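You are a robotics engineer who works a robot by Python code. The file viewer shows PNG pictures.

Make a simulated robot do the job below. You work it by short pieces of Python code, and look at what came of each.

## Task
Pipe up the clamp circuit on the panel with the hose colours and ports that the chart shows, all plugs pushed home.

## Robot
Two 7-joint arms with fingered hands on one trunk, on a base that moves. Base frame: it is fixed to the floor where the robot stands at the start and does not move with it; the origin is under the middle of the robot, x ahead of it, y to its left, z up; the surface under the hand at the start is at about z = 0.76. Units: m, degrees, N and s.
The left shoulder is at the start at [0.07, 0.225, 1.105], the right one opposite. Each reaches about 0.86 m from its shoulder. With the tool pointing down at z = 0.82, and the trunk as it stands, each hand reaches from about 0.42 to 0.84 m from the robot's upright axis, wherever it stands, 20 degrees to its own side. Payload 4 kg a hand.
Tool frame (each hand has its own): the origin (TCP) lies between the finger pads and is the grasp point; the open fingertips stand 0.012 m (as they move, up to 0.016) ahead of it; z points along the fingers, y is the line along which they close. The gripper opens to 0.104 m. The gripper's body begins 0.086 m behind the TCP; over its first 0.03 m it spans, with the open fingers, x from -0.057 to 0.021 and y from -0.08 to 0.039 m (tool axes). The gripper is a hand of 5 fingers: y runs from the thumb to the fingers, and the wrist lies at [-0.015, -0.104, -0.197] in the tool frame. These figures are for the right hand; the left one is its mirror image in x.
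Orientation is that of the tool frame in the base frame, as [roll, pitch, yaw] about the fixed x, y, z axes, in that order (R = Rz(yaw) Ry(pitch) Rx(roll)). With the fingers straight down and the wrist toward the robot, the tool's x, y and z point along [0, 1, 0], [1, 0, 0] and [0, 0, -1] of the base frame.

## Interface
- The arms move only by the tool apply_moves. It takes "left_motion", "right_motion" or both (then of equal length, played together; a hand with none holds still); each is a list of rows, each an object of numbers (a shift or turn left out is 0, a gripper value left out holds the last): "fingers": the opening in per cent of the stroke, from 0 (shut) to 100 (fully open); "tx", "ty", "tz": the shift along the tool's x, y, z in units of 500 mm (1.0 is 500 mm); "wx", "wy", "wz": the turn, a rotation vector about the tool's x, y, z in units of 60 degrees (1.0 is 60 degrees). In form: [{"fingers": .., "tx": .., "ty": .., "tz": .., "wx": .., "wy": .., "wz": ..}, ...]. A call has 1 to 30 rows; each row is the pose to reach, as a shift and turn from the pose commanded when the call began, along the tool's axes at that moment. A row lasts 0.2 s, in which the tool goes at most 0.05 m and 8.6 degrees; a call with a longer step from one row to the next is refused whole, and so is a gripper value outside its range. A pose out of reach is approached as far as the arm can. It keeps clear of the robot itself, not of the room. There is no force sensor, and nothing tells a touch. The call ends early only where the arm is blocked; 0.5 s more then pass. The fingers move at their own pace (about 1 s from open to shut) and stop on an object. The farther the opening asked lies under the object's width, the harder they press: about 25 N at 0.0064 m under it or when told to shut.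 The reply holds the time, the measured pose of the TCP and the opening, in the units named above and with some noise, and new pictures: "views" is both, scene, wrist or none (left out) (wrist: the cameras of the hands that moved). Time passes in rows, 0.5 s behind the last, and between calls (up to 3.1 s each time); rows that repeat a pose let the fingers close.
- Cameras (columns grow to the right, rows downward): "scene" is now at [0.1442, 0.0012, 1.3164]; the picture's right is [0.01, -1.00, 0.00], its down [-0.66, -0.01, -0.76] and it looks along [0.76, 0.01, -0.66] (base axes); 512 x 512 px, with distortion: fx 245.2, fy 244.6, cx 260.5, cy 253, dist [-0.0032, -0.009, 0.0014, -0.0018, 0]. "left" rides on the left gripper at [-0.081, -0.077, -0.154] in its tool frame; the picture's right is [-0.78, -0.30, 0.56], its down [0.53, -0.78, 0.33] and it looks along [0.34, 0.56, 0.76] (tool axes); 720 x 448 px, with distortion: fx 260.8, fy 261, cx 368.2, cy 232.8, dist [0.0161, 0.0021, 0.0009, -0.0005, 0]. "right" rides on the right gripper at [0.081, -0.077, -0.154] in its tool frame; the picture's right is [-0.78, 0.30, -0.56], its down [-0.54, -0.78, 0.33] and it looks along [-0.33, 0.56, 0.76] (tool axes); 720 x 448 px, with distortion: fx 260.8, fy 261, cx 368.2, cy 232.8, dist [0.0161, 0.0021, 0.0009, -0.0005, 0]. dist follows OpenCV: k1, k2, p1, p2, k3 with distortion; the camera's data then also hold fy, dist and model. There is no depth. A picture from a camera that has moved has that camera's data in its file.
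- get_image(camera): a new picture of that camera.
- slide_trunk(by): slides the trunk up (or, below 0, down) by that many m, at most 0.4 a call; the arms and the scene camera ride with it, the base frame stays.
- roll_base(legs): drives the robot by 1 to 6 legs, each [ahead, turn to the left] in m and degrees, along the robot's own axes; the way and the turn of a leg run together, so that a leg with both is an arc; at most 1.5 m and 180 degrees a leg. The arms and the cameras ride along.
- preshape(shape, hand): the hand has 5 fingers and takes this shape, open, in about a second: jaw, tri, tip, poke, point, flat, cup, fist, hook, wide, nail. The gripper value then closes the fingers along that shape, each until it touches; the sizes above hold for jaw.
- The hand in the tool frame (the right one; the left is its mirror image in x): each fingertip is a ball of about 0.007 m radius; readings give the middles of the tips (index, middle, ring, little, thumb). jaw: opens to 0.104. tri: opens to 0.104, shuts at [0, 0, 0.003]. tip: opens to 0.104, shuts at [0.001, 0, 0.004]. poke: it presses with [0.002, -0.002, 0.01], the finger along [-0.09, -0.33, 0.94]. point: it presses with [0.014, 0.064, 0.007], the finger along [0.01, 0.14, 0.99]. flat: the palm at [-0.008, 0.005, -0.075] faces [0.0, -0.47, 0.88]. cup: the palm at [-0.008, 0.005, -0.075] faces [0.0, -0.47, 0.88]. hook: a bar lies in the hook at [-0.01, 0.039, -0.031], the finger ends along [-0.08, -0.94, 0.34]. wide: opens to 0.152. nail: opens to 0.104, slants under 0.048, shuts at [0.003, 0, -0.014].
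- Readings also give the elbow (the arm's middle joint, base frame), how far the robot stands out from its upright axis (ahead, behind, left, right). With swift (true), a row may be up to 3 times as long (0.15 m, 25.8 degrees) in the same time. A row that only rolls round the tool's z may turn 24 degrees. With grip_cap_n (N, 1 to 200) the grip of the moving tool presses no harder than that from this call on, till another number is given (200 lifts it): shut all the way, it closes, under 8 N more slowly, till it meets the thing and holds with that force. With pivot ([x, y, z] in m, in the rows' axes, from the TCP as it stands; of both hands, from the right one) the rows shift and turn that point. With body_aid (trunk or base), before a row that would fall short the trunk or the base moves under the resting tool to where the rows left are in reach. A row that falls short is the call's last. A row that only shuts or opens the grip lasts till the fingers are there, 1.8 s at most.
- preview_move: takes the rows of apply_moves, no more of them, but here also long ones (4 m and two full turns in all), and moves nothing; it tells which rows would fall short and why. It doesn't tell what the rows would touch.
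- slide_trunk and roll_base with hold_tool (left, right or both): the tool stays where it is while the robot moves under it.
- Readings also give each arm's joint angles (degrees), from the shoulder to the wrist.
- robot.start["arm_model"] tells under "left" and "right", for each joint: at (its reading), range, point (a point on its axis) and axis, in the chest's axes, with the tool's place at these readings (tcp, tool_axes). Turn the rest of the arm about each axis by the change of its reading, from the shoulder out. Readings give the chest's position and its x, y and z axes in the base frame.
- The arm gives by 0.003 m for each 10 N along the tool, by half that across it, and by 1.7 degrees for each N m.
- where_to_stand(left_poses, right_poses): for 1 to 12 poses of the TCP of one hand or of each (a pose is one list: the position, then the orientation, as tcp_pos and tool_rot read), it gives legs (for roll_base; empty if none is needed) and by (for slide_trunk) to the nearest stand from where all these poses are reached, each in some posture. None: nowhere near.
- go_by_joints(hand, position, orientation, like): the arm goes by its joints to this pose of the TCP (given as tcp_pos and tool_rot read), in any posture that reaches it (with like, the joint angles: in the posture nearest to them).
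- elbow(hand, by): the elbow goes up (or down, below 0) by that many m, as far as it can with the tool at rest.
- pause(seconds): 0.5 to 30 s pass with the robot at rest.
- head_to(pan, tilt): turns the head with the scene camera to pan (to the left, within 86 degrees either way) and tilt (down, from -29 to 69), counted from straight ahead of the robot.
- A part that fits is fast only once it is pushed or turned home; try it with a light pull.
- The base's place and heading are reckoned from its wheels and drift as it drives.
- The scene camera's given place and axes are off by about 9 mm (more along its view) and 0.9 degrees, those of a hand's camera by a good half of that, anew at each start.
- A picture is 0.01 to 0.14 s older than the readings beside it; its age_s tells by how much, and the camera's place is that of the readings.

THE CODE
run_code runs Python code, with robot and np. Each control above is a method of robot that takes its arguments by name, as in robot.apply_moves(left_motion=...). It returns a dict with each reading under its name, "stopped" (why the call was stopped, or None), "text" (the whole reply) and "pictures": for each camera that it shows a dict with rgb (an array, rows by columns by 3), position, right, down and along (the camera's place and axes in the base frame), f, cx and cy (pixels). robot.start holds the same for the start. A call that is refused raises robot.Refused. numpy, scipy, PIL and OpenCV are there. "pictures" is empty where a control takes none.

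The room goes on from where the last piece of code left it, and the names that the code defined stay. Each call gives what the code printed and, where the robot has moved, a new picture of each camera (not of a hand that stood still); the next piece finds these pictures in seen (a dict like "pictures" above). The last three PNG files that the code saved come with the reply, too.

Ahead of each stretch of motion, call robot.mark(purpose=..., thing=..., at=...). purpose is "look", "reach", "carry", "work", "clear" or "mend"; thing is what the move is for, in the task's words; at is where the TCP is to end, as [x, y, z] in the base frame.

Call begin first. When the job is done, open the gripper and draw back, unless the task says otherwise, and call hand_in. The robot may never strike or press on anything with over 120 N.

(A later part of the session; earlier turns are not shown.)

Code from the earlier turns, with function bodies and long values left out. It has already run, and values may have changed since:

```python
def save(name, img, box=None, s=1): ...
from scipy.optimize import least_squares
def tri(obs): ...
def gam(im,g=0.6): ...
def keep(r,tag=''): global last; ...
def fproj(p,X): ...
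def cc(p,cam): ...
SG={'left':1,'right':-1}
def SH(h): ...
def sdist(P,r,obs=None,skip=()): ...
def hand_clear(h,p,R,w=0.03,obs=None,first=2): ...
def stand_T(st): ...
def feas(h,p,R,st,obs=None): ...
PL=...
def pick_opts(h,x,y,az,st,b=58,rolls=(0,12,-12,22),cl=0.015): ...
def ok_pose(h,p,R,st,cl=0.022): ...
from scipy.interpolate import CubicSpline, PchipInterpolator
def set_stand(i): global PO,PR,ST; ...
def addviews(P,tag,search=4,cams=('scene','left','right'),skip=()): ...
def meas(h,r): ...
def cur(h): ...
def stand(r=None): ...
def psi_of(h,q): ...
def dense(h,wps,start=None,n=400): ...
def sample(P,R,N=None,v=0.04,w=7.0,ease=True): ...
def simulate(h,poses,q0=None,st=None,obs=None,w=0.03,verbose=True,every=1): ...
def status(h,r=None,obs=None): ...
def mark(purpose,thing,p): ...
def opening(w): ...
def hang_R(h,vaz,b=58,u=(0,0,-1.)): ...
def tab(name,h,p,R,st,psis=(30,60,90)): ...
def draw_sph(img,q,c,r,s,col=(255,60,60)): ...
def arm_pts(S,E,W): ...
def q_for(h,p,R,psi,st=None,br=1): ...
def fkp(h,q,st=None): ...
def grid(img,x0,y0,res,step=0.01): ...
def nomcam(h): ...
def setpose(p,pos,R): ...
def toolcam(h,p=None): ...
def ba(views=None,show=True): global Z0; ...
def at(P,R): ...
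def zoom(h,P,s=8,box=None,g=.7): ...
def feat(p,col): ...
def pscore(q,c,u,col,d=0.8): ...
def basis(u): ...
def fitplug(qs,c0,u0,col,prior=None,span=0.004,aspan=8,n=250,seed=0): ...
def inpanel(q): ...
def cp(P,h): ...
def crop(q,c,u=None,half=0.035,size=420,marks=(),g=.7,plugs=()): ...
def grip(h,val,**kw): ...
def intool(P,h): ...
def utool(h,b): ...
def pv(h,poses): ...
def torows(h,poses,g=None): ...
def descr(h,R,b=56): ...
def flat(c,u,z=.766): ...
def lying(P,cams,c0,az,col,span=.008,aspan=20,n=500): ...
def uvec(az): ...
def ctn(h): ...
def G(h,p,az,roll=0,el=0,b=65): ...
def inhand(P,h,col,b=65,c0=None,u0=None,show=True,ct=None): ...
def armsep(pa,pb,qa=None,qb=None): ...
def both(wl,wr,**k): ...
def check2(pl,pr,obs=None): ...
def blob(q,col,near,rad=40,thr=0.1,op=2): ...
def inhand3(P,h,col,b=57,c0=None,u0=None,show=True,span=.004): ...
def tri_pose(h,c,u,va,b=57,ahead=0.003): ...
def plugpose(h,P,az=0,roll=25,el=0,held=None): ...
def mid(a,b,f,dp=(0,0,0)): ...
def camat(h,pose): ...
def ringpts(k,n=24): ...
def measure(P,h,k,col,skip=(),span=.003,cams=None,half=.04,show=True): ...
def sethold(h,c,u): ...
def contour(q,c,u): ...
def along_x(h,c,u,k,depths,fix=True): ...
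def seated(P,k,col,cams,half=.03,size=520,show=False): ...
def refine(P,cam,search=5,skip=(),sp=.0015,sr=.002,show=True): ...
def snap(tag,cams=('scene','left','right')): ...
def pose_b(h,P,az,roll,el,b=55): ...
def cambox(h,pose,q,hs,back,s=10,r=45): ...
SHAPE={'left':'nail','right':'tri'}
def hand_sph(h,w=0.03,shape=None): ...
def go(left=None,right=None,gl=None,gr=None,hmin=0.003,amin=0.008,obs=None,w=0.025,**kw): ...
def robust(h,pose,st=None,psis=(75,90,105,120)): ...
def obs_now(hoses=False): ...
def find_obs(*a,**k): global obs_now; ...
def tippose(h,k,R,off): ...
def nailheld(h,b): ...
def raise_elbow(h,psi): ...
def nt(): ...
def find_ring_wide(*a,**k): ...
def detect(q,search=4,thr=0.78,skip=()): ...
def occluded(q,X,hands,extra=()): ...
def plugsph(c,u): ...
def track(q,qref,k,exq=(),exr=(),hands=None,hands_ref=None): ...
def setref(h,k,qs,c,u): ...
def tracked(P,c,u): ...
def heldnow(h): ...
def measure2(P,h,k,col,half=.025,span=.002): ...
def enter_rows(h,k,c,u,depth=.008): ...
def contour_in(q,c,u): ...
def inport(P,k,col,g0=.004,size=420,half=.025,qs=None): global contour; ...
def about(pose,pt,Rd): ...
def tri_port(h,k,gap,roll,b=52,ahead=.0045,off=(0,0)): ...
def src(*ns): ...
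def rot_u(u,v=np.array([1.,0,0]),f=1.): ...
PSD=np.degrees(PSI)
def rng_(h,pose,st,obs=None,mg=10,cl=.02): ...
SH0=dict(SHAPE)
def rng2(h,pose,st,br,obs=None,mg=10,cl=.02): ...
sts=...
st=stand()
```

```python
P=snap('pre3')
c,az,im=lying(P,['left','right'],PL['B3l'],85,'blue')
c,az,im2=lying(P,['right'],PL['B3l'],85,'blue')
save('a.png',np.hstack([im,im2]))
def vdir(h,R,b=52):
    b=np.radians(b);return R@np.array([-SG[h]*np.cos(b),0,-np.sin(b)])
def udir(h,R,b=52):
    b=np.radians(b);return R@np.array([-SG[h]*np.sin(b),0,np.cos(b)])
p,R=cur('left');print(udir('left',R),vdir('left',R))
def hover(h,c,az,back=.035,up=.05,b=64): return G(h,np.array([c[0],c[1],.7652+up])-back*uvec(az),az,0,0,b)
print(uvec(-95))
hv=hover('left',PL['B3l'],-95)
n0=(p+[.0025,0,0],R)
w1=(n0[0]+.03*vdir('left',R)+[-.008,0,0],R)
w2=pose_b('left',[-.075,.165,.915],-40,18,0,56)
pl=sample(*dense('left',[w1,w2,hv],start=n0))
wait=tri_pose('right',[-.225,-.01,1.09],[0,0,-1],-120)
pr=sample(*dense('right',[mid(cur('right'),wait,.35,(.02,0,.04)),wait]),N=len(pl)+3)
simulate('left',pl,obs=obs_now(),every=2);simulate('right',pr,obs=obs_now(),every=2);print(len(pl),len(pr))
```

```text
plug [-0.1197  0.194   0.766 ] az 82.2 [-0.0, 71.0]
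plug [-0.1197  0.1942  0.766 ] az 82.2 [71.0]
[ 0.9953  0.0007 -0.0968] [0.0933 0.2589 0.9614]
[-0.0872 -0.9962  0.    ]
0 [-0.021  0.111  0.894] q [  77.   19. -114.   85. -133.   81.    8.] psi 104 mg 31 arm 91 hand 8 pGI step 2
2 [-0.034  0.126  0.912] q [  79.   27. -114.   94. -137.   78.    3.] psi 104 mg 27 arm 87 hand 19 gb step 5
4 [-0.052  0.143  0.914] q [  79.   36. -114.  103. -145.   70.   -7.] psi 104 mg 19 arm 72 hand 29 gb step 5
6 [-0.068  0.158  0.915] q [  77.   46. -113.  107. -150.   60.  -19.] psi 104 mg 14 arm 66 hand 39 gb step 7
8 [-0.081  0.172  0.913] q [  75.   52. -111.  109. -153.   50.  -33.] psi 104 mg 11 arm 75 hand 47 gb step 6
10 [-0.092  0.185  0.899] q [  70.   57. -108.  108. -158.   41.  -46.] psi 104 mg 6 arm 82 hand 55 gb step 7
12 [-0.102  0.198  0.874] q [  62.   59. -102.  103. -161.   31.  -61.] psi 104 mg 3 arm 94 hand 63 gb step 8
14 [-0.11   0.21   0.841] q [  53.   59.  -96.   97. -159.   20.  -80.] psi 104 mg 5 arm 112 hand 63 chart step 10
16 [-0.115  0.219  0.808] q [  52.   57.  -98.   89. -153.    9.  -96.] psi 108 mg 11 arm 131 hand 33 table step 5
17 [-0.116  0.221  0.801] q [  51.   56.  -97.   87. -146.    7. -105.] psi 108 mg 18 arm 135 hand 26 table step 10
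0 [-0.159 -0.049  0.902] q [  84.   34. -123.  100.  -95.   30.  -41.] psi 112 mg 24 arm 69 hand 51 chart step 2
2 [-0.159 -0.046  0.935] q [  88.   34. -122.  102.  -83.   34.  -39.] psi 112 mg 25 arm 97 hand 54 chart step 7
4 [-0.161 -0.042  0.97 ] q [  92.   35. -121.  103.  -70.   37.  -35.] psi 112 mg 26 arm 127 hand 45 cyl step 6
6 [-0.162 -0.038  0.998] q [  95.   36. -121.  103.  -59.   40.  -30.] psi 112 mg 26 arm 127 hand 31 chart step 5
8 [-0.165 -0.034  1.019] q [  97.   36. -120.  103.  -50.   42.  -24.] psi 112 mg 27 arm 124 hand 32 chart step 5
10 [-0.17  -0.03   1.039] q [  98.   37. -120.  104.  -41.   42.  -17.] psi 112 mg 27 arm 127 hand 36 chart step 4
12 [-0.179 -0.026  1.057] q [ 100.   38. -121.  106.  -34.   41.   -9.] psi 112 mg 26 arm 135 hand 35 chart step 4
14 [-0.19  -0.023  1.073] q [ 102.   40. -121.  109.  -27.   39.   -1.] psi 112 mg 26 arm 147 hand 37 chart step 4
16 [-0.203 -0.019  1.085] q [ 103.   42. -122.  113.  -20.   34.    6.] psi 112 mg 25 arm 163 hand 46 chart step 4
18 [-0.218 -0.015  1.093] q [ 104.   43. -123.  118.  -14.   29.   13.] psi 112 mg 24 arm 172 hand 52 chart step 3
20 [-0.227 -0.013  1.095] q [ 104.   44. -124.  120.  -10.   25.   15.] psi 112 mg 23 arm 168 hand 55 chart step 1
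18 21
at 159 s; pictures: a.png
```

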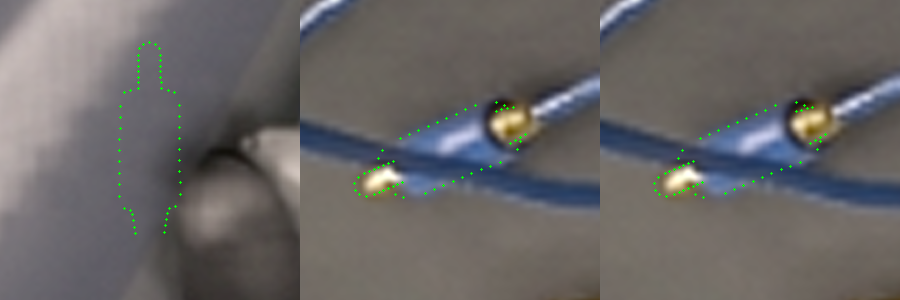

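```python
SHAPE['left']='nail'
def tabq(h,pose,st=None,psis=(30,45,60,75,90,105,120),br=1):
    f=feas(h,*pose,st or stand(),obs_now())
    if f is None: print('unreachable');return
    q,m_,c,E=f
    for ps in psis:
        i=np.argmin(np.abs(PSD-ps));print('  psi',ps,q[i,br].round(0),'arm %.0f'%(c[i]*1e3),'Ez %.3f'%E[i,2])
tabq('left',G('left',[-.1197,.194,.7652],-98,0,0,64))
print('roll10');tabq('left',G('left',[-.1197,.194,.7652],-98,8,0,64))
for z in (.9,1.1,1.3,1.5):
    print('z',z);tabq('left',G('left',[-.15,.25 if z<1.4 else .1,z],-80,10,0,64),psis=(45,60,75,90,105))
SHAPE['left']='tri'
```

```text
psi 30 [   4.   18.   -6.   78. -127.   48.  167.] arm 89 Ez 0.992
  psi 45 [   6.   28.  -20.   78. -121.   39.  175.] arm 103 Ez 1.013
  psi 60 [  12.   37.  -35.   78. -116.   30. -176.] arm 112 Ez 1.040
  psi 75 [  20.   43.  -54.   78. -113.   21. -166.] arm 117 Ez 1.073
  psi 90 [  30.   47.  -70.   78. -114.   13. -155.] arm 118 Ez 1.099
  psi 105 [  44.   48.  -93.   78. -142.    5. -115.] arm 119 Ez 1.134
  psi 120 [  58.   46. -116.   78.  122.    8.   -6.] arm 119 Ez 1.167
roll10
  psi 30 [   8.   19.   -8.   76. -132.   55.  175.] arm 88 Ez 0.996
  psi 45 [  10.   28.  -22.   76. -124.   47. -177.] arm 104 Ez 1.017
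  psi 60 [  16.   36.  -38.   76. -117.   39. -170.] arm 112 Ez 1.046
  psi 75 [  25.   43.  -56.   76. -111.   29. -162.] arm 118 Ez 1.079
  psi 90 [  34.   46.  -72.   76. -107.   22. -157.] arm 121 Ez 1.106
  psi 105 [  48.   47.  -95.   76. -103.   12. -148.] arm 122 Ez 1.142
  psi 120 [  61.   44. -118.   76. -119.    3. -120.] arm 122 Ez 1.175
z 0.9
  psi 45 [  -2.   35.   -4.  108. -136.   65. -146.] arm 129 Ez 1.033
  psi 60 [   1.   48.  -16.  108. -132.   56. -136.] arm 135 Ez 1.077
  psi 75 [  10.   59.  -33.  108. -131.   46. -124.] arm 140 Ez 1.130
  psi 90 [  24.   66.  -53.  108. -131.   38. -115.] arm 143 Ez 1.172
  psi 105 [  56.   70.  -93.  108. -136.   29.  -98.] arm 146 Ez 1.228
z 1.1
  psi 45 [  17.   46.   -0.  124. -121.   92. -130.] arm 231 Ez 1.091
  psi 60 [  19.   60.  -10.  124. -115.   79. -123.] arm 251 Ez 1.151
  psi 75 [  30.   73.  -29.  124. -110.   66. -117.] arm 258 Ez 1.221
  psi 90 [  63.   80.  -67.  124. -107.   55. -113.] arm 263 Ez 1.277
  psi 105 [ 131.   76. -142.  124. -103.   41. -108.] arm 269 Ez 1.352
z 1.3
  psi 45 [  62.   55.  -16.  115.  -99.  108. -116.] arm 295 Ez 1.229
  psi 60 [  74.   67.  -36.  115.  -91.   94. -115.] arm 301 Ez 1.280
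  psi 75 [ 107.   74.  -77.  115.  -83.   80. -115.] arm 297 Ez 1.339
  psi 90 [ 142.   73. -118.  115.  -76.   70. -117.] arm 292 Ez 1.387
  psi 105 [ 168.   64. -151.  115.  -66.   57. -122.] arm 279 Ez 1.451
z 1.5
  psi 45 [ 105.   24.  -34.   89. -101.  124. -100.] arm 243 Ez 1.400
  psi 60 [113.  32. -50.  89. -90. 113. -99.] arm 240 Ez 1.430
  psi 75 [ 125.   38.  -68.   89.  -79.  101. -100.] arm 234 Ez 1.465
  psi 90 [ 135.   40.  -83.   89.  -71.   93. -102.] arm 228 Ez 1.493
  psi 105 [ 149.   39. -104.   89.  -60.   82. -107.] arm 213 Ez 1.531
at 159 s; pictures: none, as the robot has not moved
```

```python
SHAPE['left']='nail'
for hd in (-18,-22):
    st2=(st[0],st[1],hd,1.305);print(hd)
    tabq('left',G('left',[-.1197,.194,.7652],-98,3,0,64),st2,psis=(45,60,75,90,105,120))
    for z,y,x in ((.9,.25,-.14),(1.25,.22,-.16),(1.52,0,-.19)):
        print('z',z);tabq('left',G('left',[x,y,z],-90,10,0,64),st2,psis=(60,75,90,105))
SHAPE['left']='tri'
st2=(st[0],st[1],-20,1.305)
for P_ in ([-.19,0,1.08],[-.19,-.06,1.08],[-.21,-.12,1.08]):
    print(P_,' '.join('%-16s'%(rng2('right',tri_pose('right',P_,[0,0,-1],-va),st2,1)) for va in (105,120,135,150,165)),'| left',' '.join('%-16s'%(rng2('left',tri_pose('left',P_,[0,0,-1],va),st2,1)) for va in (75,90,105,120)))
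```

```text
-18
  psi 45 [ -15.   24.   12.   87. -122.   46.  172.] arm 95 Ez 1.011
  psi 60 [ -16.   35.    0.   87. -117.   36. -180.] arm 107 Ez 1.040
  psi 75 [ -15.   46.  -13.   87. -114.   25. -170.] arm 115 Ez 1.074
  psi 90 [ -11.   53.  -25.   87. -114.   18. -161.] arm 118 Ez 1.101
  psi 105 [   1.   62.  -46.   87. -129.    8. -134.] arm 120 Ez 1.138
  psi 120 [ 23.  67. -78.  87. 137.   6. -29.] arm 121 Ez 1.172
z 0.9
  psi 60 [ -29.   40.   23.  110. -120.   59. -159.] arm 146 Ez 1.077
  psi 75 [ -35.   52.   18.  110. -117.   47. -151.] arm 151 Ez 1.130
  psi 90 [ -40.   61.   15.  110. -115.   38. -144.] arm 155 Ez 1.172
  psi 105 [ -47.   73.   12.  110. -116.   26. -133.] arm 159 Ez 1.228
z 1.25
  psi 60 [ -33.   74.   69.  129.  -84.   90. -123.] arm 286 Ez 1.242
  psi 75 [ -87.   74.  113.  129.  -78.   75. -126.] arm 290 Ez 1.309
  psi 90 [-114.   68.  133.  129.  -72.   64. -129.] arm 286 Ez 1.362
  psi 105 [ 225.   58.  144.  129.  -63.   50. -135.] arm 276 Ez 1.434
z 1.52
  psi 60 [120.  38. -49.  97. -82. 119. -86.] arm 198 Ez 1.452
  psi 75 [134.  44. -69.  97. -73. 107. -89.] arm 196 Ez 1.482
  psi 90 [146.  46. -86.  97. -66.  98. -92.] arm 192 Ez 1.507
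  psi 105 [ 162.   45. -109.   97.  -56.   87.  -98.] arm 183 Ez 1.539
-22
  psi 45 [ -19.   22.   19.   88. -121.   47.  169.] arm 90 Ez 1.011
  psi 60 [ -22.   32.    8.   88. -116.   37.  177.] arm 104 Ez 1.040
  psi 75 [ -22.   43.   -3.   88. -112.   26. -174.] arm 113 Ez 1.074
  psi 90 [ -20.   51.  -13.   88. -112.   18. -166.] arm 118 Ez 1.101
  psi 105 [ -13.   61.  -31.   88. -123.    8. -142.] arm 120 Ez 1.137
  psi 120 [  5.  69. -60.  88. 135.   6. -29.] arm 121 Ez 1.171
z 0.9
  psi 60 [ -34.   36.   30.  111. -119.   60. -161.] arm 145 Ez 1.077
  psi 75 [ -42.   47.   26.  111. -115.   47. -154.] arm 150 Ez 1.130
  psi 90 [ -48.   56.   24.  111. -114.   38. -147.] arm 154 Ez 1.172
  psi 105 [ -59.   67.   24.  111. -114.   26. -137.] arm 158 Ez 1.228
z 1.25
  psi 60 [ -50.   69.   87.  130.  -82.   89. -125.] arm 280 Ez 1.242
  psi 75 [ -88.   67.  114.  130.  -76.   75. -128.] arm 290 Ez 1.309
  psi 90 [-109.   61.  127.  130.  -70.   64. -131.] arm 285 Ez 1.362
  psi 105 [ 232.   52.  136.  130.  -60.   51. -139.] arm 274 Ez 1.434
z 1.52
  psi 60 [124.  43. -53.  99. -79. 119. -84.] arm 196 Ez 1.454
  psi 75 [139.  49. -74.  99. -70. 107. -88.] arm 195 Ez 1.484
  psi 90 [153.  50. -93.  99. -64.  98. -92.] arm 190 Ez 1.507
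  psi 105 [ 170.   47. -116.   99.  -54.   87.  -98.] arm 182 Ez 1.539
[-0.19, 0, 1.08] 20..136(e79)     4..136(e93)      0..136(e105)     4..136(e114)     8..140(e121)     | left 60..116(e99)     40..112(e108)    28..108(e118)    16..104(e128)   
[-0.19, -0.06, 1.08] 32..136(e80)     12..132(e94)     0..132(e106)     0..132(e116)     4..132(e124)     | left 48..120(e97)     32..116(e107)    24..112(e117)    16..108(e127)   
[-0.21, -0.12, 1.08] 36..132(e86)     20..128(e98)     8..128(e110)     -4..124(e120)    4..124(e129)     | left 40..124(e97)     36..120(e108)    36..116(e119)    0..100(e129)
at 159 s; pictures: none, as the robot has not moved
```

```python
SHAPE['left']='nail'
for b in (78,90):
  for az in (-98,-90):
    ps=G('left',[-.1197,.194,.7652],az,0,0,b);print('b',b,'az',az,hand_clear('left',*ps,.025,{k:v for k,v in obs_now(True).items() if k!='table'}))
    tabq('left',ps,psis=(60,75,90,105,120))
SHAPE['left']='tri'
```

```text
b 78 az -98 (np.float64(0.05699610311242885), 'hGI', np.int64(3))
  psi 60 [  13.   37.  -41.   85. -148.   35. -151.] arm 76 Ez 1.044
  psi 75 [  24.   44.  -60.   85. -151.   29. -133.] arm 79 Ez 1.079
  psi 90 [  34.   47.  -77.   85. -157.   26. -117.] arm 80 Ez 1.108
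  psi 105 [  49.   47. -100.   85. -170.   23.  -91.] arm 81 Ez 1.146
  psi 120 [  63.   43. -122.   85.  175.   22.  -61.] arm 81 Ez 1.181
b 78 az -90 (np.float64(0.05713004777361633), 'chartbase', np.int64(4))
  psi 60 [  13.   37.  -43.   87. -160.   37. -134.] arm 62 Ez 1.043
  psi 75 [  24.   44.  -62.   87. -163.   34. -115.] arm 65 Ez 1.079
  psi 90 [  35.   47.  -79.   87. -168.   32. -100.] arm 66 Ez 1.107
  psi 105 [  50.   46. -102.   87. -175.   30.  -78.] arm 67 Ez 1.146
  psi 120 [  64.   42. -124.   87.  176.   30.  -55.] arm 66 Ez 1.181
b 90 az -98 (np.float64(0.04658222171239275), 'hGI', np.int64(9))
  psi 60 [  16.   37.  -48.   88. -167.   44. -139.] arm 44 Ez 1.045
  psi 75 [  28.   43.  -67.   88. -168.   41. -122.] arm 46 Ez 1.082
  psi 90 [  39.   45.  -83.   88. -169.   39. -109.] arm 48 Ez 1.111
  psi 105 [  54.   44. -106.   88. -172.   38.  -91.] arm 48 Ez 1.150
  psi 120 [  67.   39. -126.   88. -176.   36.  -72.] arm 48 Ez 1.187
b 90 az -90 (np.float64(0.03712970721050609), 'chart', np.int64(20))
  psi 60 [  17.   36.  -50.   89. -173.   49. -126.] arm 32 Ez 1.045
  psi 75 [  29.   42.  -70.   89. -172.   47. -110.] arm 34 Ez 1.081
  psi 90 [  40.   44.  -86.   89. -172.   46.  -99.] arm 36 Ez 1.111
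  psi 105 [  55.   42. -108.   89. -172.   44.  -82.] arm 36 Ez 1.150
  psi 120 [  67.   37. -128.   89. -173.   43.  -66.] arm 36 Ez 1.187
at 159 s; pictures: none, as the robot has not moved
```

```python
def jpath(h,q0,q1,n=16,w=.03,obs=None,st=None,show=True):
    obs=obs or obs_now(True);out=[];c,Rc=stand_T(st or stand())
    for f in np.linspace(0,1,n):
        q=np.array(q0)*(1-f)+np.array(q1)*f;p,R,E,W=fkp(h,q,st);Pc,r=arm_pts(fkp_S(h,st),E,W);d=sdist(Pc,r,obs)[0].min();hc=hand_clear(h,p,R,w,obs,first=0)
        out.append((p,R,q,d,hc[0]))
        if show: print('%.2f'%f,p.round(3),'arm %.0f hand %.0f %s'%(d*1e3,hc[0]*1e3,hc[1]))
    return out
def fkp_S(h,st=None):
    c,Rc=stand_T(st or stand());return Rc@SH(h)+c
SHAPE['left']='nail'
for b in (68,72):
    ps=G('left',[-.1197,.194,.7652],-96,2,0,b);print('b',b);tabq('left',ps,psis=(60,75,90,105))
SHAPE['left']='tri'
hv=hover('left',[-.1197,.194],-97,b=70);tabq('left',hv,psis=(60,75,90,105))
w1=(n0[0]+.04*vdir('left',R)+[-.025,0,0],R)
q0=q_for('left',*w1,104);q1=q_for('left',*hv,80);print(q0.round(),q1.round())
_=jpath('left',q0,q1,12)
print(robot.preview_move(left_motion=torows('left',[w1])).keys())
```

```text
b 68
  psi 60 [  12.   37.  -37.   81. -129.   32. -162.] arm 100 Ez 1.042
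  psi 75 [  22.   44.  -56.   81. -130.   24. -148.] arm 103 Ez 1.076
  psi 90 [  32.   47.  -72.   81. -135.   18. -133.] arm 105 Ez 1.104
  psi 105 [  47.   48.  -96.   81. -156.   12.  -99.] arm 106 Ez 1.140
b 72
  psi 60 [  13.   37.  -39.   83. -138.   34. -156.] arm 90 Ez 1.043
  psi 75 [  23.   44.  -58.   83. -140.   27. -140.] arm 93 Ez 1.078
  psi 90 [  33.   47.  -74.   83. -145.   22. -124.] arm 94 Ez 1.106
  psi 105 [  48.   48.  -98.   83. -161.   17.  -95.] arm 95 Ez 1.144
  psi 60 [   9.   41.  -29.   89. -128.   39. -165.] arm 121 Ez 1.055
  psi 75 [  19.   50.  -48.   89. -127.   29. -153.] arm 124 Ez 1.096
  psi 90 [  30.   54.  -65.   89. -130.   23. -141.] arm 125 Ez 1.128
  psi 105 [  49.   56.  -92.   89. -144.   14. -114.] arm 126 Ez 1.171
[  80.   23. -114.   93. -132.   84.   10.] [  22.   52.  -53.   89. -127.   27. -149.]
0.00 [-0.041  0.118  0.92 ] arm 93 hand 26 gb
0.09 [-0.06   0.098  0.891] arm 84 hand -7 hGI
0.18 [-0.077  0.081  0.87 ] arm 73 hand -16 hGI
0.27 [-0.091  0.07   0.855] arm 60 hand -19 hGI
0.36 [-0.103  0.066  0.844] arm 48 hand -21 hGI
0.45 [-0.111  0.068  0.836] arm 38 hand -23 hGI
0.55 [-0.116  0.078  0.829] arm 35 hand -21 hGI
0.64 [-0.118  0.095  0.822] arm 43 hand -21 hGI
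0.73 [-0.119  0.119  0.816] arm 54 hand -12 hGI
0.82 [-0.119  0.149  0.809] arm 73 hand 16 hGI
0.91 [-0.117  0.185  0.804] arm 97 hand 27 table
1.00 [-0.116  0.226  0.801] arm 124 hand 27 table
dict_keys(['stopped', 'text', 'every row is in reach', 'left fingertips at the last pose, as now bent (base frame)', 'pictures'])
at 159 s; pictures: scene
```

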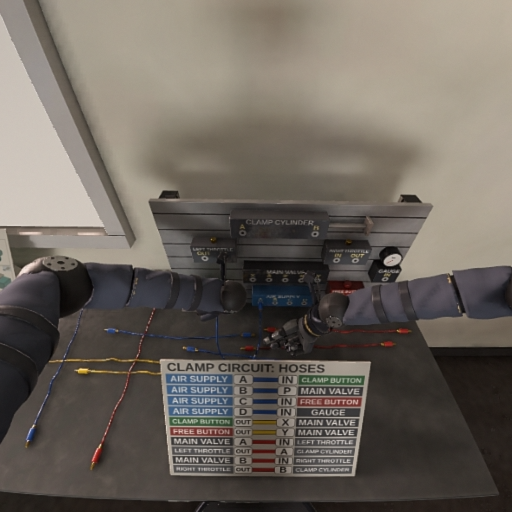

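```python
def wdense(h,q0,pts,pose1,psi1,n=40,st=None,ease=None):
    """positions through pts; orientation from linear wrist joints between q0 and the end posture"""
    st=st or stand();q0=np.array(q0,float);q1=q_for(h,*pose1,psi1,st);p0,R0=fkp(h,q0,st)[:2];ps0=psi_of(h,q0)
    Ps=np.array([p0]+list(pts)+[pose1[0]],float);s=np.r_[0,np.cumsum(np.linalg.norm(np.diff(Ps,axis=0),axis=1))];s/=s[-1];f=np.linspace(0,1,n);Pp=PchipInterpolator(s,Ps)(f)
    a=q0[:4].copy();out=[];Q=[]
    for x,p in zip(f,Pp):
        y=ease(x) if ease else x;w=q0[4:]*(1-y)+q1[4:]*y;ps=ps0*(1-y)+psi1*y
        r=least_squares(lambda a:np.r_[(fkp(h,np.r_[a,w],st)[0]-p)*1e3,psi_of(h,np.r_[a,w])-ps],a);a=r.x;Q.append(np.r_[a,w]);out.append((p,fkp(h,Q[-1],st)[1]))
    out[-1]=pose1
    return out[1:],Q
def wpath(h,pts,pose1,psi1,start=None,psi0=None,pre=(),post=(),**k):
    s=pre[-1] if pre else(start or cur(h));psi0=psi_of(h,np.array(last[h+'_joint angles'])) if psi0 is None else psi0
    o,Q=wdense(h,q_for(h,*s,psi0),pts,pose1,psi1,**k);return dense(h,list(pre)+o+list(post),start=start)
hv=hover('left',[-.1197,.194],-97,b=70)
w1=(n0[0]+.03*vdir('left',R)+[-.012,0,0],R)
dl=wpath('left',[[-.075,.17,.915],[-.105,.22,.87]],hv,95,start=n0,pre=[w1])
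pl=sample(*dl)
simulate('left',pl,obs=obs_now(),every=2);print(len(pl))
print([int(hand_clear('left',*x,.03,obs_now(True),first=0)[0]*1e3) for x in pl])
```

```text
0 [-0.023  0.11   0.894] q [  77.   19. -114.   85. -133.   81.    8.] psi 104 mg 31 arm 90 hand 8 pGI step 3
2 [-0.039  0.126  0.912] q [  80.   27. -113.   93. -132.   78.    0.] psi 104 mg 32 arm 98 hand 23 gb step 7
4 [-0.055  0.144  0.914] q [  81.   35. -113.   99. -132.   71.  -15.] psi 104 mg 32 arm 100 hand 32 gb step 8
6 [-0.071  0.164  0.915] q [  81.   43. -112.  102. -132.   62.  -31.] psi 104 mg 32 arm 99 hand 41 gb step 8
8 [-0.085  0.186  0.91 ] q [  79.   51. -110.  104. -132.   53.  -48.] psi 104 mg 32 arm 105 hand 52 gb step 9
10 [-0.098  0.21   0.889] q [  72.   56. -107.  102. -133.   44.  -67.] psi 104 mg 31 arm 112 hand 68 gb step 9
12 [-0.106  0.221  0.866] q [  65.   59. -102.   99. -134.   35.  -83.] psi 104 mg 30 arm 116 hand 75 gb step 8
14 [-0.111  0.224  0.843] q [  59.   59.  -98.   96. -136.   26.  -98.] psi 104 mg 28 arm 119 hand 65 table step 7
16 [-0.115  0.226  0.816] q [  52.   58.  -94.   91. -140.   18. -110.] psi 104 mg 24 arm 123 hand 40 table step 6
18 [-0.116  0.226  0.801] q [  49.   56.  -92.   89. -144.   14. -114.] psi 104 mg 20 arm 126 hand 27 table step 2
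19
[3, 15, 21, 27, 32, 36, 40, 45, 52, 60, 67, 72, 74, 74, 64, 52, 40, 31, 26]
at 159 s; pictures: none, as the robot has not moved
```

```python
mark('clear','blue plug in clamp button IN',w1[0])
ok=go(left=[n0,n0,n0],gl=[opening(.028)]*3,hmin=-.003)
if ok:
    mark('reach','second blue hose plug on the bench',hv[0])
    wait=tri_pose('right',[-.215,-.01,1.09],[0,0,-1],-120)
    pr=sample(*dense('right',[mid(cur('right'),wait,.35,(.02,0,.04)),wait]),N=len(pl))
    pl=sample(*dl,N=len(pr))
    ok=go(left=pl,right=pr,gl=[opening(.028)]*6+[opening(w) for w in np.linspace(.03,.09,len(pl)-6)],gr=opening(.04),hmin=.002)
if ok:
    keep(robot.preshape(shape='nail',hand='left'));SHAPE['left']='nail';status('left')
    P=snap('b3a');c,az,im=lying(P,['left'],[-.1197,.194],82,'blue');save('a.png',im)
```

```text
left at [-0.0197  0.108   0.8815] err [1.  0.1 0.1] [ 0.  -0.2  0.2] q [  77.   18. -116.   82. -133.   79.    9.] psi 105 arm 85 chart w 0.0259 z 1.304 t 160.2
left at [-0.1158  0.2261  0.8005] err [-0.4  0.1 -1.1] [-0.1  0.1  0.2] q [  55.   56. -102.   89. -154.   12. -100.] psi 110 arm 127 chart w 0.0910 z 1.302 t 165.0
right at [-0.2165 -0.0126  1.095 ] err [ 0.3 -0.8  0.2] [ 0.1  0.1 -0.2] q [  95.   47. -113.  118.  -26.   29.   29.] psi 104 arm 166 chart w 0.0392 z 1.302 t 165.0
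left at [-0.1158  0.2261  0.8005] err [-0.3 -0.7 -1. ] [-0.1  0.1  0.1] q [  55.   56. -102.   89. -154.   12. -100.] psi 109 arm 126 chart w 0.0979 z 1.302 t 165.9
plug [-0.1202  0.1909  0.766 ] az 82.0 [69.0]
at 166 s; pictures: scene, right, left, a.png
```

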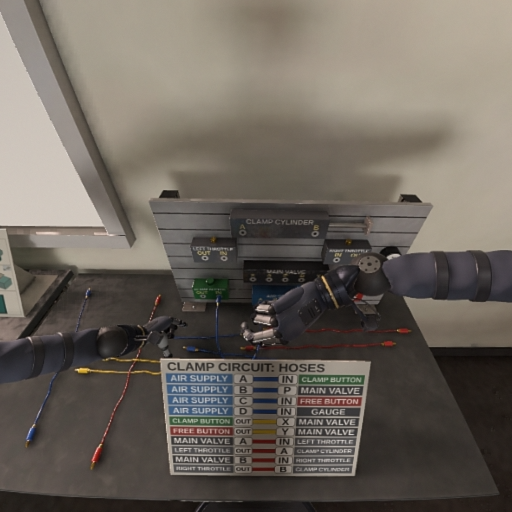

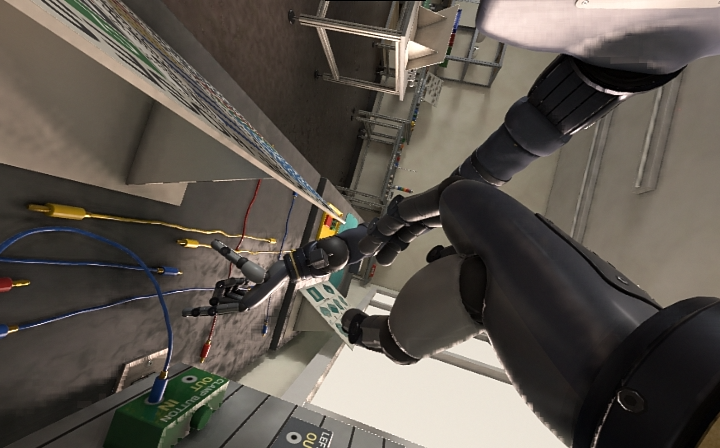

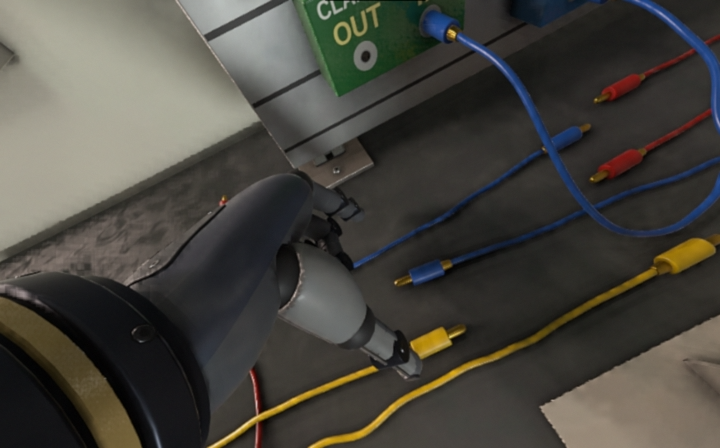

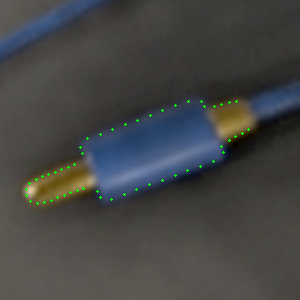

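```python
def pick(h,c,az,b=70,roll=0,thing='hose plug',z=.7652,lift=True):
    g=G(h,[c[0],c[1],z],az,roll,0,b);mark('reach',thing,g[0])
    pre=(g[0]+[0,0,.022],g[1]);rows=sample(*dense(h,[pre]),v=.02,w=5,ease=False)
    while len(rows)<4: rows=sample(*dense(h,[pre]),N=4,ease=False)
    n=len(rows);rows+=[(g[0]+[0,0,d],g[1]) for d in(.013,.006,.002,0)]
    w0=last[h+'_grip_width'];gs=[opening(w) for w in np.linspace(w0,.025,n+1)[1:]];gs=[opening(.03)]*(n-1)+[opening(.025)]*5
    ok=go(**{h:rows+[g]*5,'g'+h[0]:gs+[0]*5},grip_cap_n=5,obs=nt())
    print('width',last[h+'_grip_width'],last[h+'_fingertips'][0],last[h+'_fingertips'][4])
    if ok and lift and last[h+'_grip_width']>.004:
        mark('carry',thing,g[0]+[0,0,.024])
        ok=go(**{h:[(g[0]+[0,0,d],g[1]) for d in(.004,.010,.017,.024)],'g'+h[0]:0},obs=nt());print('width',last[h+'_grip_width'])
    return ok
mark('reach','second blue hose plug on the bench',G('left',[c[0],c[1],.7652],az-180,0,0,70)[0])
raise_elbow('left',84)
ok=pick('left',c,az-180,thing='second blue hose plug on the bench')
P=snap('b3b');save('a.png',zoom('left',P)) if False else None
q=intool(P,'left');u0=-utool('left',70);cc_,uu,s=fitplug([q],ctn('left'),u0,'blue',prior=lambda c,u:(c[1]/1.5e-3)**2,aspan=15);print(cc_*1e3,uu,s);save('a.png',crop(q,cc_,uu))
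```

```text
elbow by -0.068
left at [-0.1158  0.2261  0.8005] err [-1.1 -0.9  0.1] [-0.1  0.2  0.2] q [  28.   54.  -62.   88. -128.   24. -143.] psi 86 arm 124 chart w 0.0958 z 1.304 t 167.5
left at [-0.1206  0.1883  0.7505] err [ 0.  -0.1  2.2] [-0.1 -0.   0.2] q [  26.   45.  -63.   81. -135.   21. -142.] psi 81 arm 98 chart w 0.0095 z 1.304 t 171.2
width 0.0095 [-0.0033, 0.0092, -0.0138] [-0.0048, -0.0144, -0.0162]
left at [-0.1206  0.1883  0.7745] err [-0.7 -0.4 -0.1] [-0.1  0.1  0.2] q [  25.   48.  -61.   86. -137.   24. -139.] psi 80 arm 94 chart w 0.0095 z 1.304 t 172.3
width 0.0095
[ 1.2657 -0.1092 -5.6611] [ 0.9818  0.1507 -0.1159] [np.float64(34.0)]
at 172 s; pictures: scene, left, a.png
```

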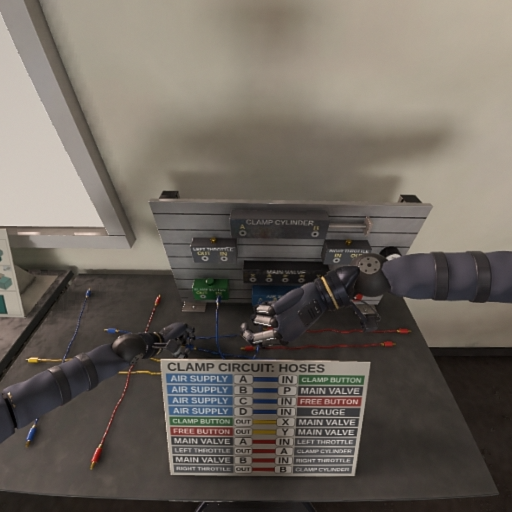

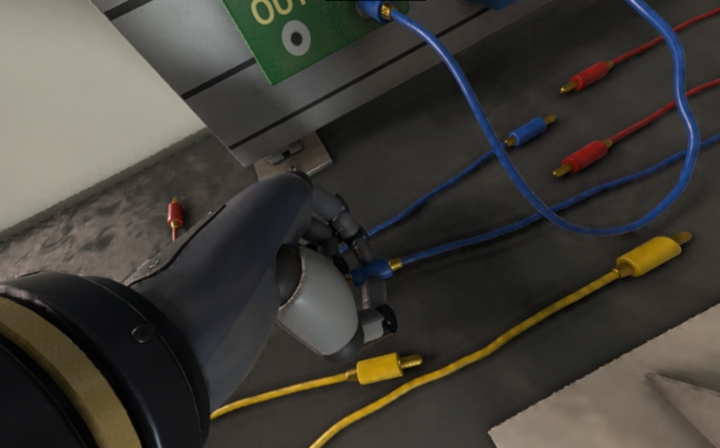

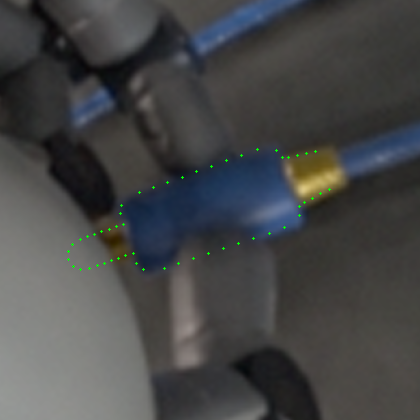

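```python
Gl=lambda p,az,ro=0,el=0,b=70:G('left',p,az,ro,el,b)
up=Gl([-.135,.25,1.19],-80,10)
pl=sample(*dense('left',[Gl([-.122,.215,.84],-95,4),Gl([-.125,.275,.98],-88,8),Gl([-.13,.28,1.1],-82,10),up]),v=.035)
pl=pl[:-1]+[(up[0]+[0,0,d],up[1]) for d in(0,.014,.027,.04,.053,.066,.08)]
o=simulate('left',pl,obs=obs_now(),every=3);print(len(pl))
mark('carry','second blue hose',pl[-1][0])
ok=go(left=pl,gl=0)
P=snap('b3c')
```

```text
0 [-0.121  0.193  0.785] q [  26.   49.  -60.   88. -135.   26. -140.] psi 80 mg 29 arm 97 hand 37 table step 2
3 [-0.124  0.232  0.863] q [  25.   57.  -51.  100. -128.   40. -139.] psi 80 mg 33 arm 127 hand 61 chart step 4
6 [-0.127  0.271  0.953] q [  26.   66.  -41.  108. -118.   51. -137.] psi 80 mg 35 arm 189 hand 109 panel step 4
9 [-0.13   0.276  1.05 ] q [  39.   73.  -42.  115. -110.   62. -128.] psi 80 mg 44 arm 251 hand 115 panel step 6
12 [-0.135  0.262  1.145] q [  46.   68.  -31.  119. -106.   81. -122.] psi 68 mg 34 arm 287 hand 117 panel step 6
15 [-0.137  0.247  1.19 ] q [  56.   65.  -33.  119. -104.   89. -118.] psi 64 mg 26 arm 300 hand 119 panel step 4
18 [-0.137  0.247  1.229] q [  67.   65.  -39.  117.  -99.   92. -118.] psi 64 mg 23 arm 302 hand 131 panel step 4
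20 [-0.137  0.247  1.256] q [  75.   65.  -43.  114.  -96.   94. -117.] psi 64 mg 21 arm 304 hand 144 panel step 4
21
left at [-0.137   0.2469  1.2556] err [-0.7 -0.  -0.1] [0.1 0.2 0.1] q [  72.   64.  -39.  114.  -97.   96. -117.] psi 61 arm 325 chart w 0.0069 z 1.304 t 177.0
at 177 s; pictures: scene, left
```

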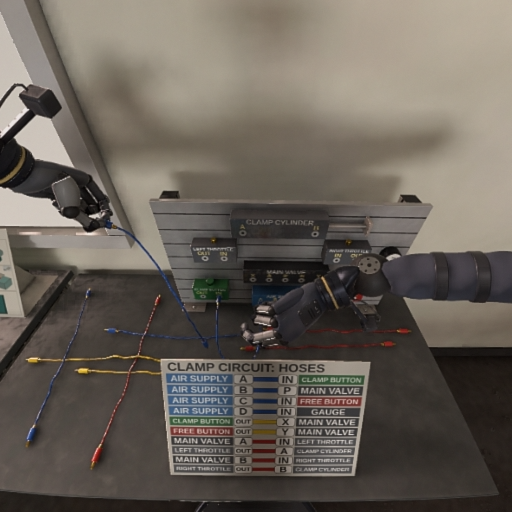

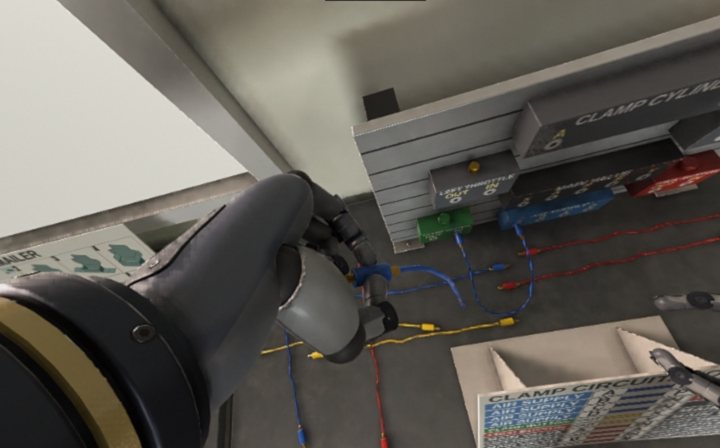

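```python
q=intool(P,'left');cc_,uu,s=fitplug([q],ctn('left'),-utool('left',70),'blue',prior=lambda c,u:(c[1]/1.5e-3)**2,aspan=40);print(cc_*1e3,uu,s,last['left_fingertips'])
qs=cp(P,'scene');ql=cp(P,'left');pp=cur('left')[0]+cur('left')[1]@ctn('left')
im=np.hstack([crop(q,cc_,uu),crop(qs,pp,half=.06),crop(cp(P,'right'),pp,half=.08)])
save('a.png',im)
X=tri([(qs,(206.5,343)),(ql,(463,303))]);print(X,pp)
X=X[0] if isinstance(X,tuple) else X
save('b.png',np.hstack([crop(x,X,half=.06) for x in(qs,ql,cp(P,'right'))]))
```

```text
[ 3.0628  0.4804 -0.8947] [ 0.9365  0.3499 -0.0252] [np.float64(35.0)] [[-0.004, 0.0091, -0.0128], [0.0087, -0.003, -0.0544], [0.0246, -0.0058, -0.0621], [0.0367, -0.0068, -0.0673], [-0.0043, -0.0155, -0.0149]]
(array([-0.1397,  0.1302,  0.8388]), [0.0016, 0.0016]) [-0.135  0.25   1.27 ]
at 177 s; pictures: a.png, b.png
```

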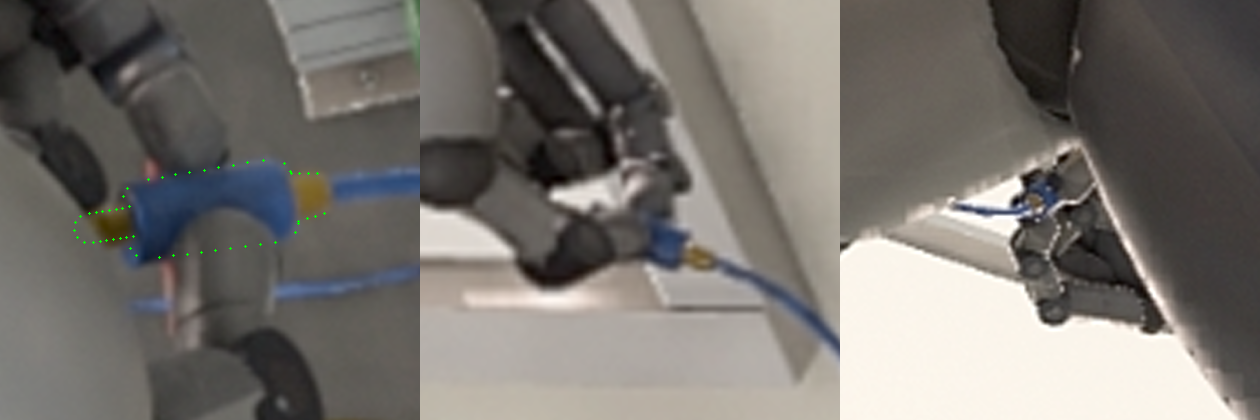

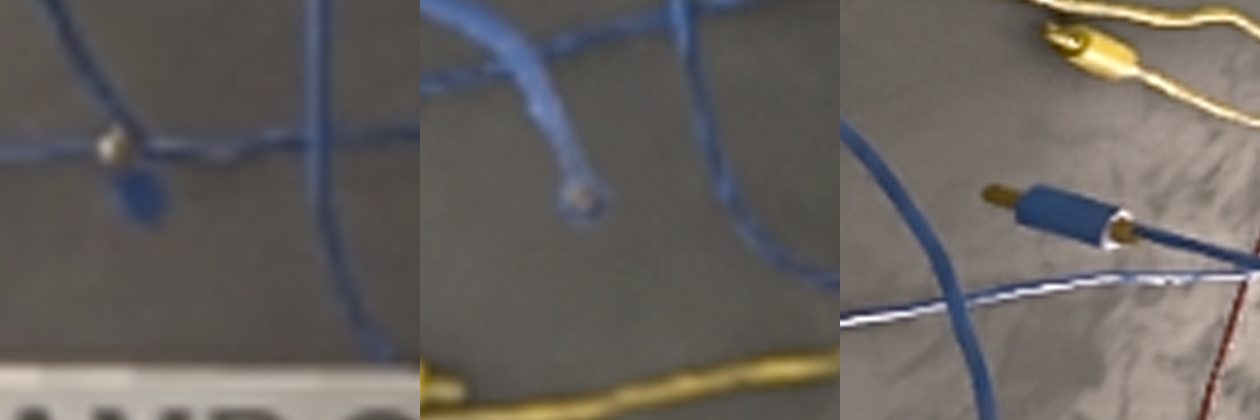

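```python
p,R=cur('left')
def held_fit(P,h,col,c0,u0,cams=('scene','left','right'),aspan=25,span=.005):
    p,R=cur(h);qs=[cp(P,x) for x in cams]
    c,u,s=fitplug(qs,p+R@c0,R@u0,col,aspan=aspan,span=span,n=400)
    print('tool c',(R.T@(c-p)*1e3).round(1),'u',(R.T@u).round(2),'world u',u.round(2),s);return c,u,np.hstack([crop(x,c,u,size=360) for x in qs])
c,u,im=held_fit(P,'left','blue',np.array([-.002,-.002,-.011]),np.array([.98,.1,-.1]));save('a.png',im)
def hangpos(P,col,X0,cams=('scene','left','right'),rad=40):
    ob=[]
    for x in cams:
        q=cp(P,x);uv=fproj(q,X0)[0];b=blob(q,col,uv,rad=rad,op=1 if x=='scene' else 2)
        if b is not None: ob.append((q,b[:2]))
    return tri(ob) if len(ob)>1 else None
for i in range(4):
    P=snap('t');q=cp(P,'right');print(last['time'],blob(q,'blue',fproj(q,np.array([-.14,.14,.86]))[0],rad=60,op=3))
```

```text
tool c [-0.5 -0.3 -8.1] u [ 0.71  0.3  -0.64] world u [0.2  0.93 0.3 ] [np.float64(24.0), np.float64(12.0), np.float64(52.0)]
177.0 [228.9706 274.1471  68.    ]
177.0 [217.9643 278.0357  84.    ]
177.0 [198.7727 278.3182 110.    ]
177.0 [189.2773 273.7815 119.    ]
at 181 s; pictures: a.png
```

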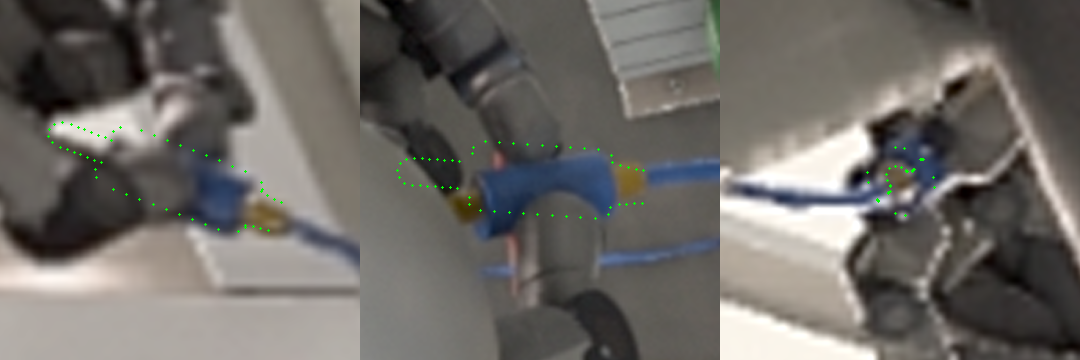

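```python
def tri_prof(n):
    w=np.minimum(np.arange(n)+.5,n-np.arange(n)-.5);return np.cumsum(w)/w.sum()
a=cur('left');b_=Gl([-.175,.17,1.485],-80,10,8)
n=13;f=tri_prof(n);fz=np.interp(np.arange(1,n+1),[0,1,2,9,11,13],[0,.05,.15,.88,.98,1])
pl=[(np.r_[a[0][:2]*(1-x)+b_[0][:2]*x,a[0][2]*(1-z)+b_[0][2]*z],mid(a,b_,x)[1]) for x,z in zip(f,fz)]
o=simulate('left',pl,obs=obs_now(),every=4)
mark('carry','second blue hose',pl[-1][0])
ok=go(left=pl,gl=0)
def watch(h,col,X0,n=10,rad=70,op=3):
    o=[]
    for i in range(n):
        r=robot.get_image(camera=h);q=inpanel(cc(r['pictures'][h],h));b=blob(q,col,fproj(q,X0)[0],rad=rad,op=op);o.append(np.r_[r['time'],b] if b is not None else [r['time'],np.nan,np.nan,0])
    return np.array(o)
print(watch('right','blue',np.array([-.19,.08,1.075]),12).round(1))
P=snap('b3d')
```

```text
0 [-0.138  0.246  1.266] q [  73.   63.  -38.  114.  -97.   98. -117.] psi 60 mg 17 arm 304 hand 150 panel step 2
4 [-0.149  0.223  1.355] q [  92.   57.  -43.  107.  -90.  105. -113.] psi 56 mg 10 arm 291 hand 215 panel step 5
8 [-0.169  0.18   1.445] q [ 109.   50.  -50.   99.  -83.  108. -105.] psi 56 mg 7 arm 263 hand 298 panel step 4
12 [-0.177  0.165  1.471] q [ 116.   49.  -56.   96.  -79.  106. -103.] psi 60 mg 9 arm 253 hand 324 panel step 0
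left at [-0.1767  0.165   1.4711] err [1.  0.6 0.6] [ 0.1  0.1 -0. ] q [ 118.   49.  -58.   96.  -78.  105. -104.] psi 62 arm 347 chart w 0.0069 z 1.306 t 184.2
Traceback (most recent call last):
  File "code120", line 15, in <module>
    print(watch('right','blue',np.array([-.19,.08,1.075]),12).round(1))
          ~~~~~^^^^^^^^^^^^^^^^^^^^^^^^^^^^^^^^^^^^^^^^^^^^^^
  File "code120", line 13, in watch
    r=robot.get_image(camera=h);q=inpanel(cc(r['pictures'][h],h));b=blob(q,col,fproj(q,X0)[0],rad=rad,op=op);o.append(np.r_[r['time'],b] if b is not None else [r['time'],np.nan,np.nan,0])
                                                                                                                            ~^^^^^^^^
KeyError: 'time'
at 184 s; pictures: scene, left
```

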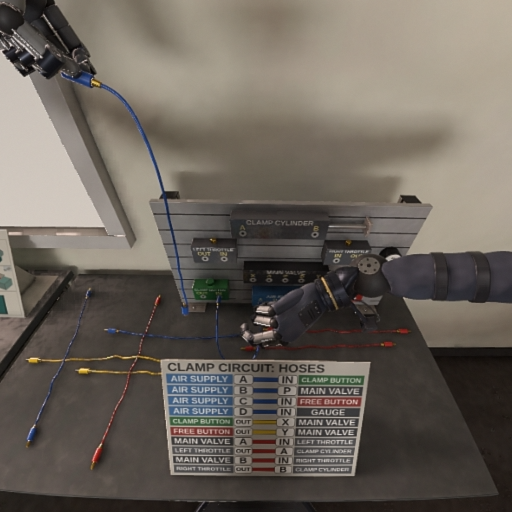

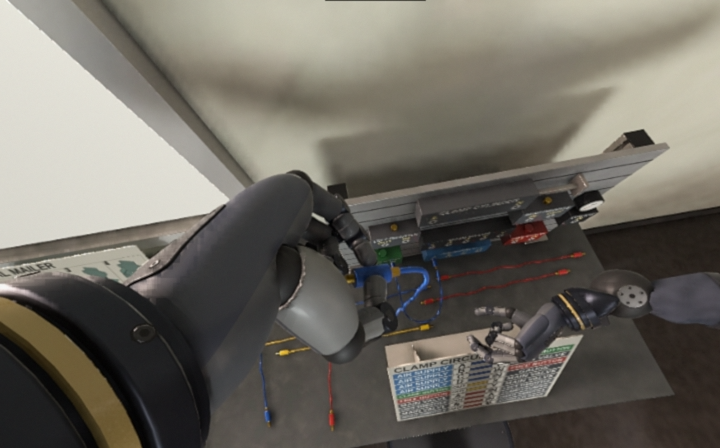

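```python
r=robot.get_image(camera='right');print(r.keys(),r['text'],{k:v for k,v in r['pictures']['right'].items() if k!='rgb'}.keys())
X0=np.array([-.19,.09,1.075])
ims=[]
for i in range(8):
    P=snap('t',cams=('scene','right'));o=[]
    for x in('scene','right'):
        q=cp(P,x);b=blob(q,'blue',fproj(q,X0)[0],rad=40 if x=='scene' else 80,op=1 if x=='scene' else 3);o.append(None if b is None else b.round(1))
    print(o)
save('a.png',gam(P['right']['rgb'],.7));save('b.png',P['scene']['rgb'],box=(140,240,300,380),s=5)
```

```text
dict_keys(['stopped', 'text', 'taken', 'pictures']) taken dict_keys(['position', 'right', 'down', 'along', 'f', 'cx', 'cy', 'fy', 'dist', 'model', 'age_s'])
[array([212.4, 313.3,  69. ]), array([333.2, 298.9, 254. ])]
[array([201.4, 315.2,  53. ]), array([337.7, 292.7, 200. ])]
[array([187.4, 312.8,  40. ]), array([339.6, 295.4, 174. ])]
[array([192.6, 310.4,  49. ]), array([335.8, 301.9, 196. ])]
[array([202.3, 309.7,  44. ]), array([332.6, 304.9, 222. ])]
[array([211.6, 311.7,  64. ]), array([332.1, 302.7, 264. ])]
[array([210. , 314.1,  50. ]), array([334.2, 297.1, 244. ])]
[array([199.6, 314.6,  57. ]), array([337.7, 292.6, 200. ])]
at 189 s; pictures: a.png, b.png
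```

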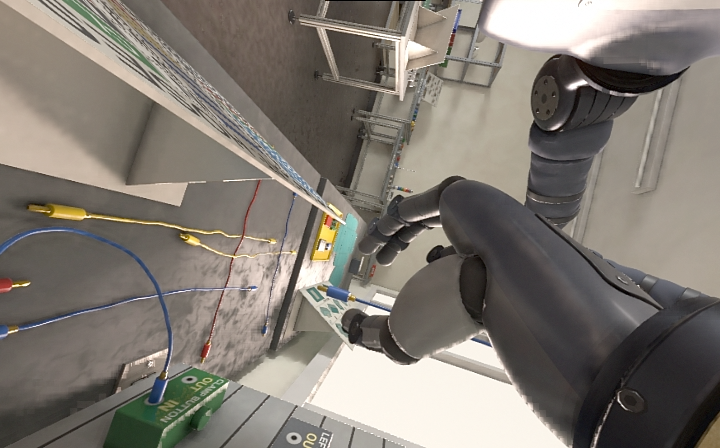

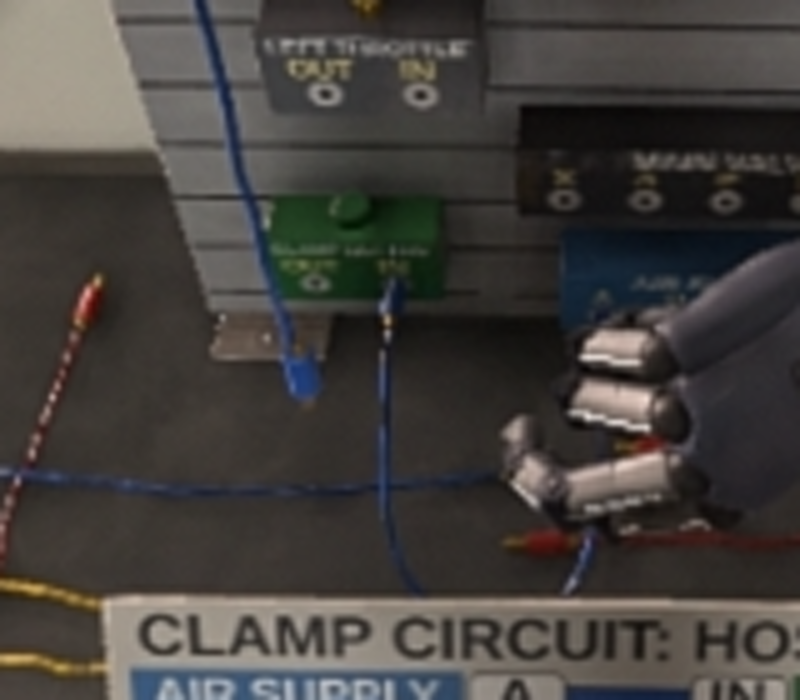

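```python
def track_hang(h,col,X0,n=7,rad=(25,60)):
    Xs=[];X0=np.array(X0,float)
    for i in range(n):
        P=snap('t',cams=('scene',h));ob=[]
        for x,rd in zip(('scene',h),rad):
            q=cp(P,x);b=blob(q,col,fproj(q,X0)[0],rad=rd,op=1 if x=='scene' else 3)
            if b is not None: ob.append((q,b[:2]))
        if len(ob)==2: X,e=tri(ob);Xs.append(np.r_[X,e[0]])
    Xs=np.array(Xs);m=(Xs.max(0)+Xs.min(0))/2;amp=(Xs.max(0)-Xs.min(0))/2
    print(len(Xs),'mean',m[:3].round(4),'amp',(amp[:3]*1e3).round(1),'res %.1f'%(m[3]*1e3));return m[:3],amp[:3],P
keep(robot.pause(seconds=10))
X,amp,P=track_hang('right','blue',[-.185,.10,1.07])
c,u,s=fitplug([cp(P,'right'),cp(P,'scene')],X,[0,0,-1.],'blue',aspan=15,span=.005);print(c.round(4),u.round(3),s)
save('a.png',np.hstack([crop(cp(P,x),c,u) for x in('right','scene')]))
```

```text
7 mean [-0.1748  0.1086  1.053 ] amp [0.1 0.2 0.1] res 2.2
[-0.1724  0.1097  1.0519] [-0.019 -0.003 -1.   ] [np.float64(61.0), np.float64(39.0)]
at 202 s; pictures: scene, a.png
```

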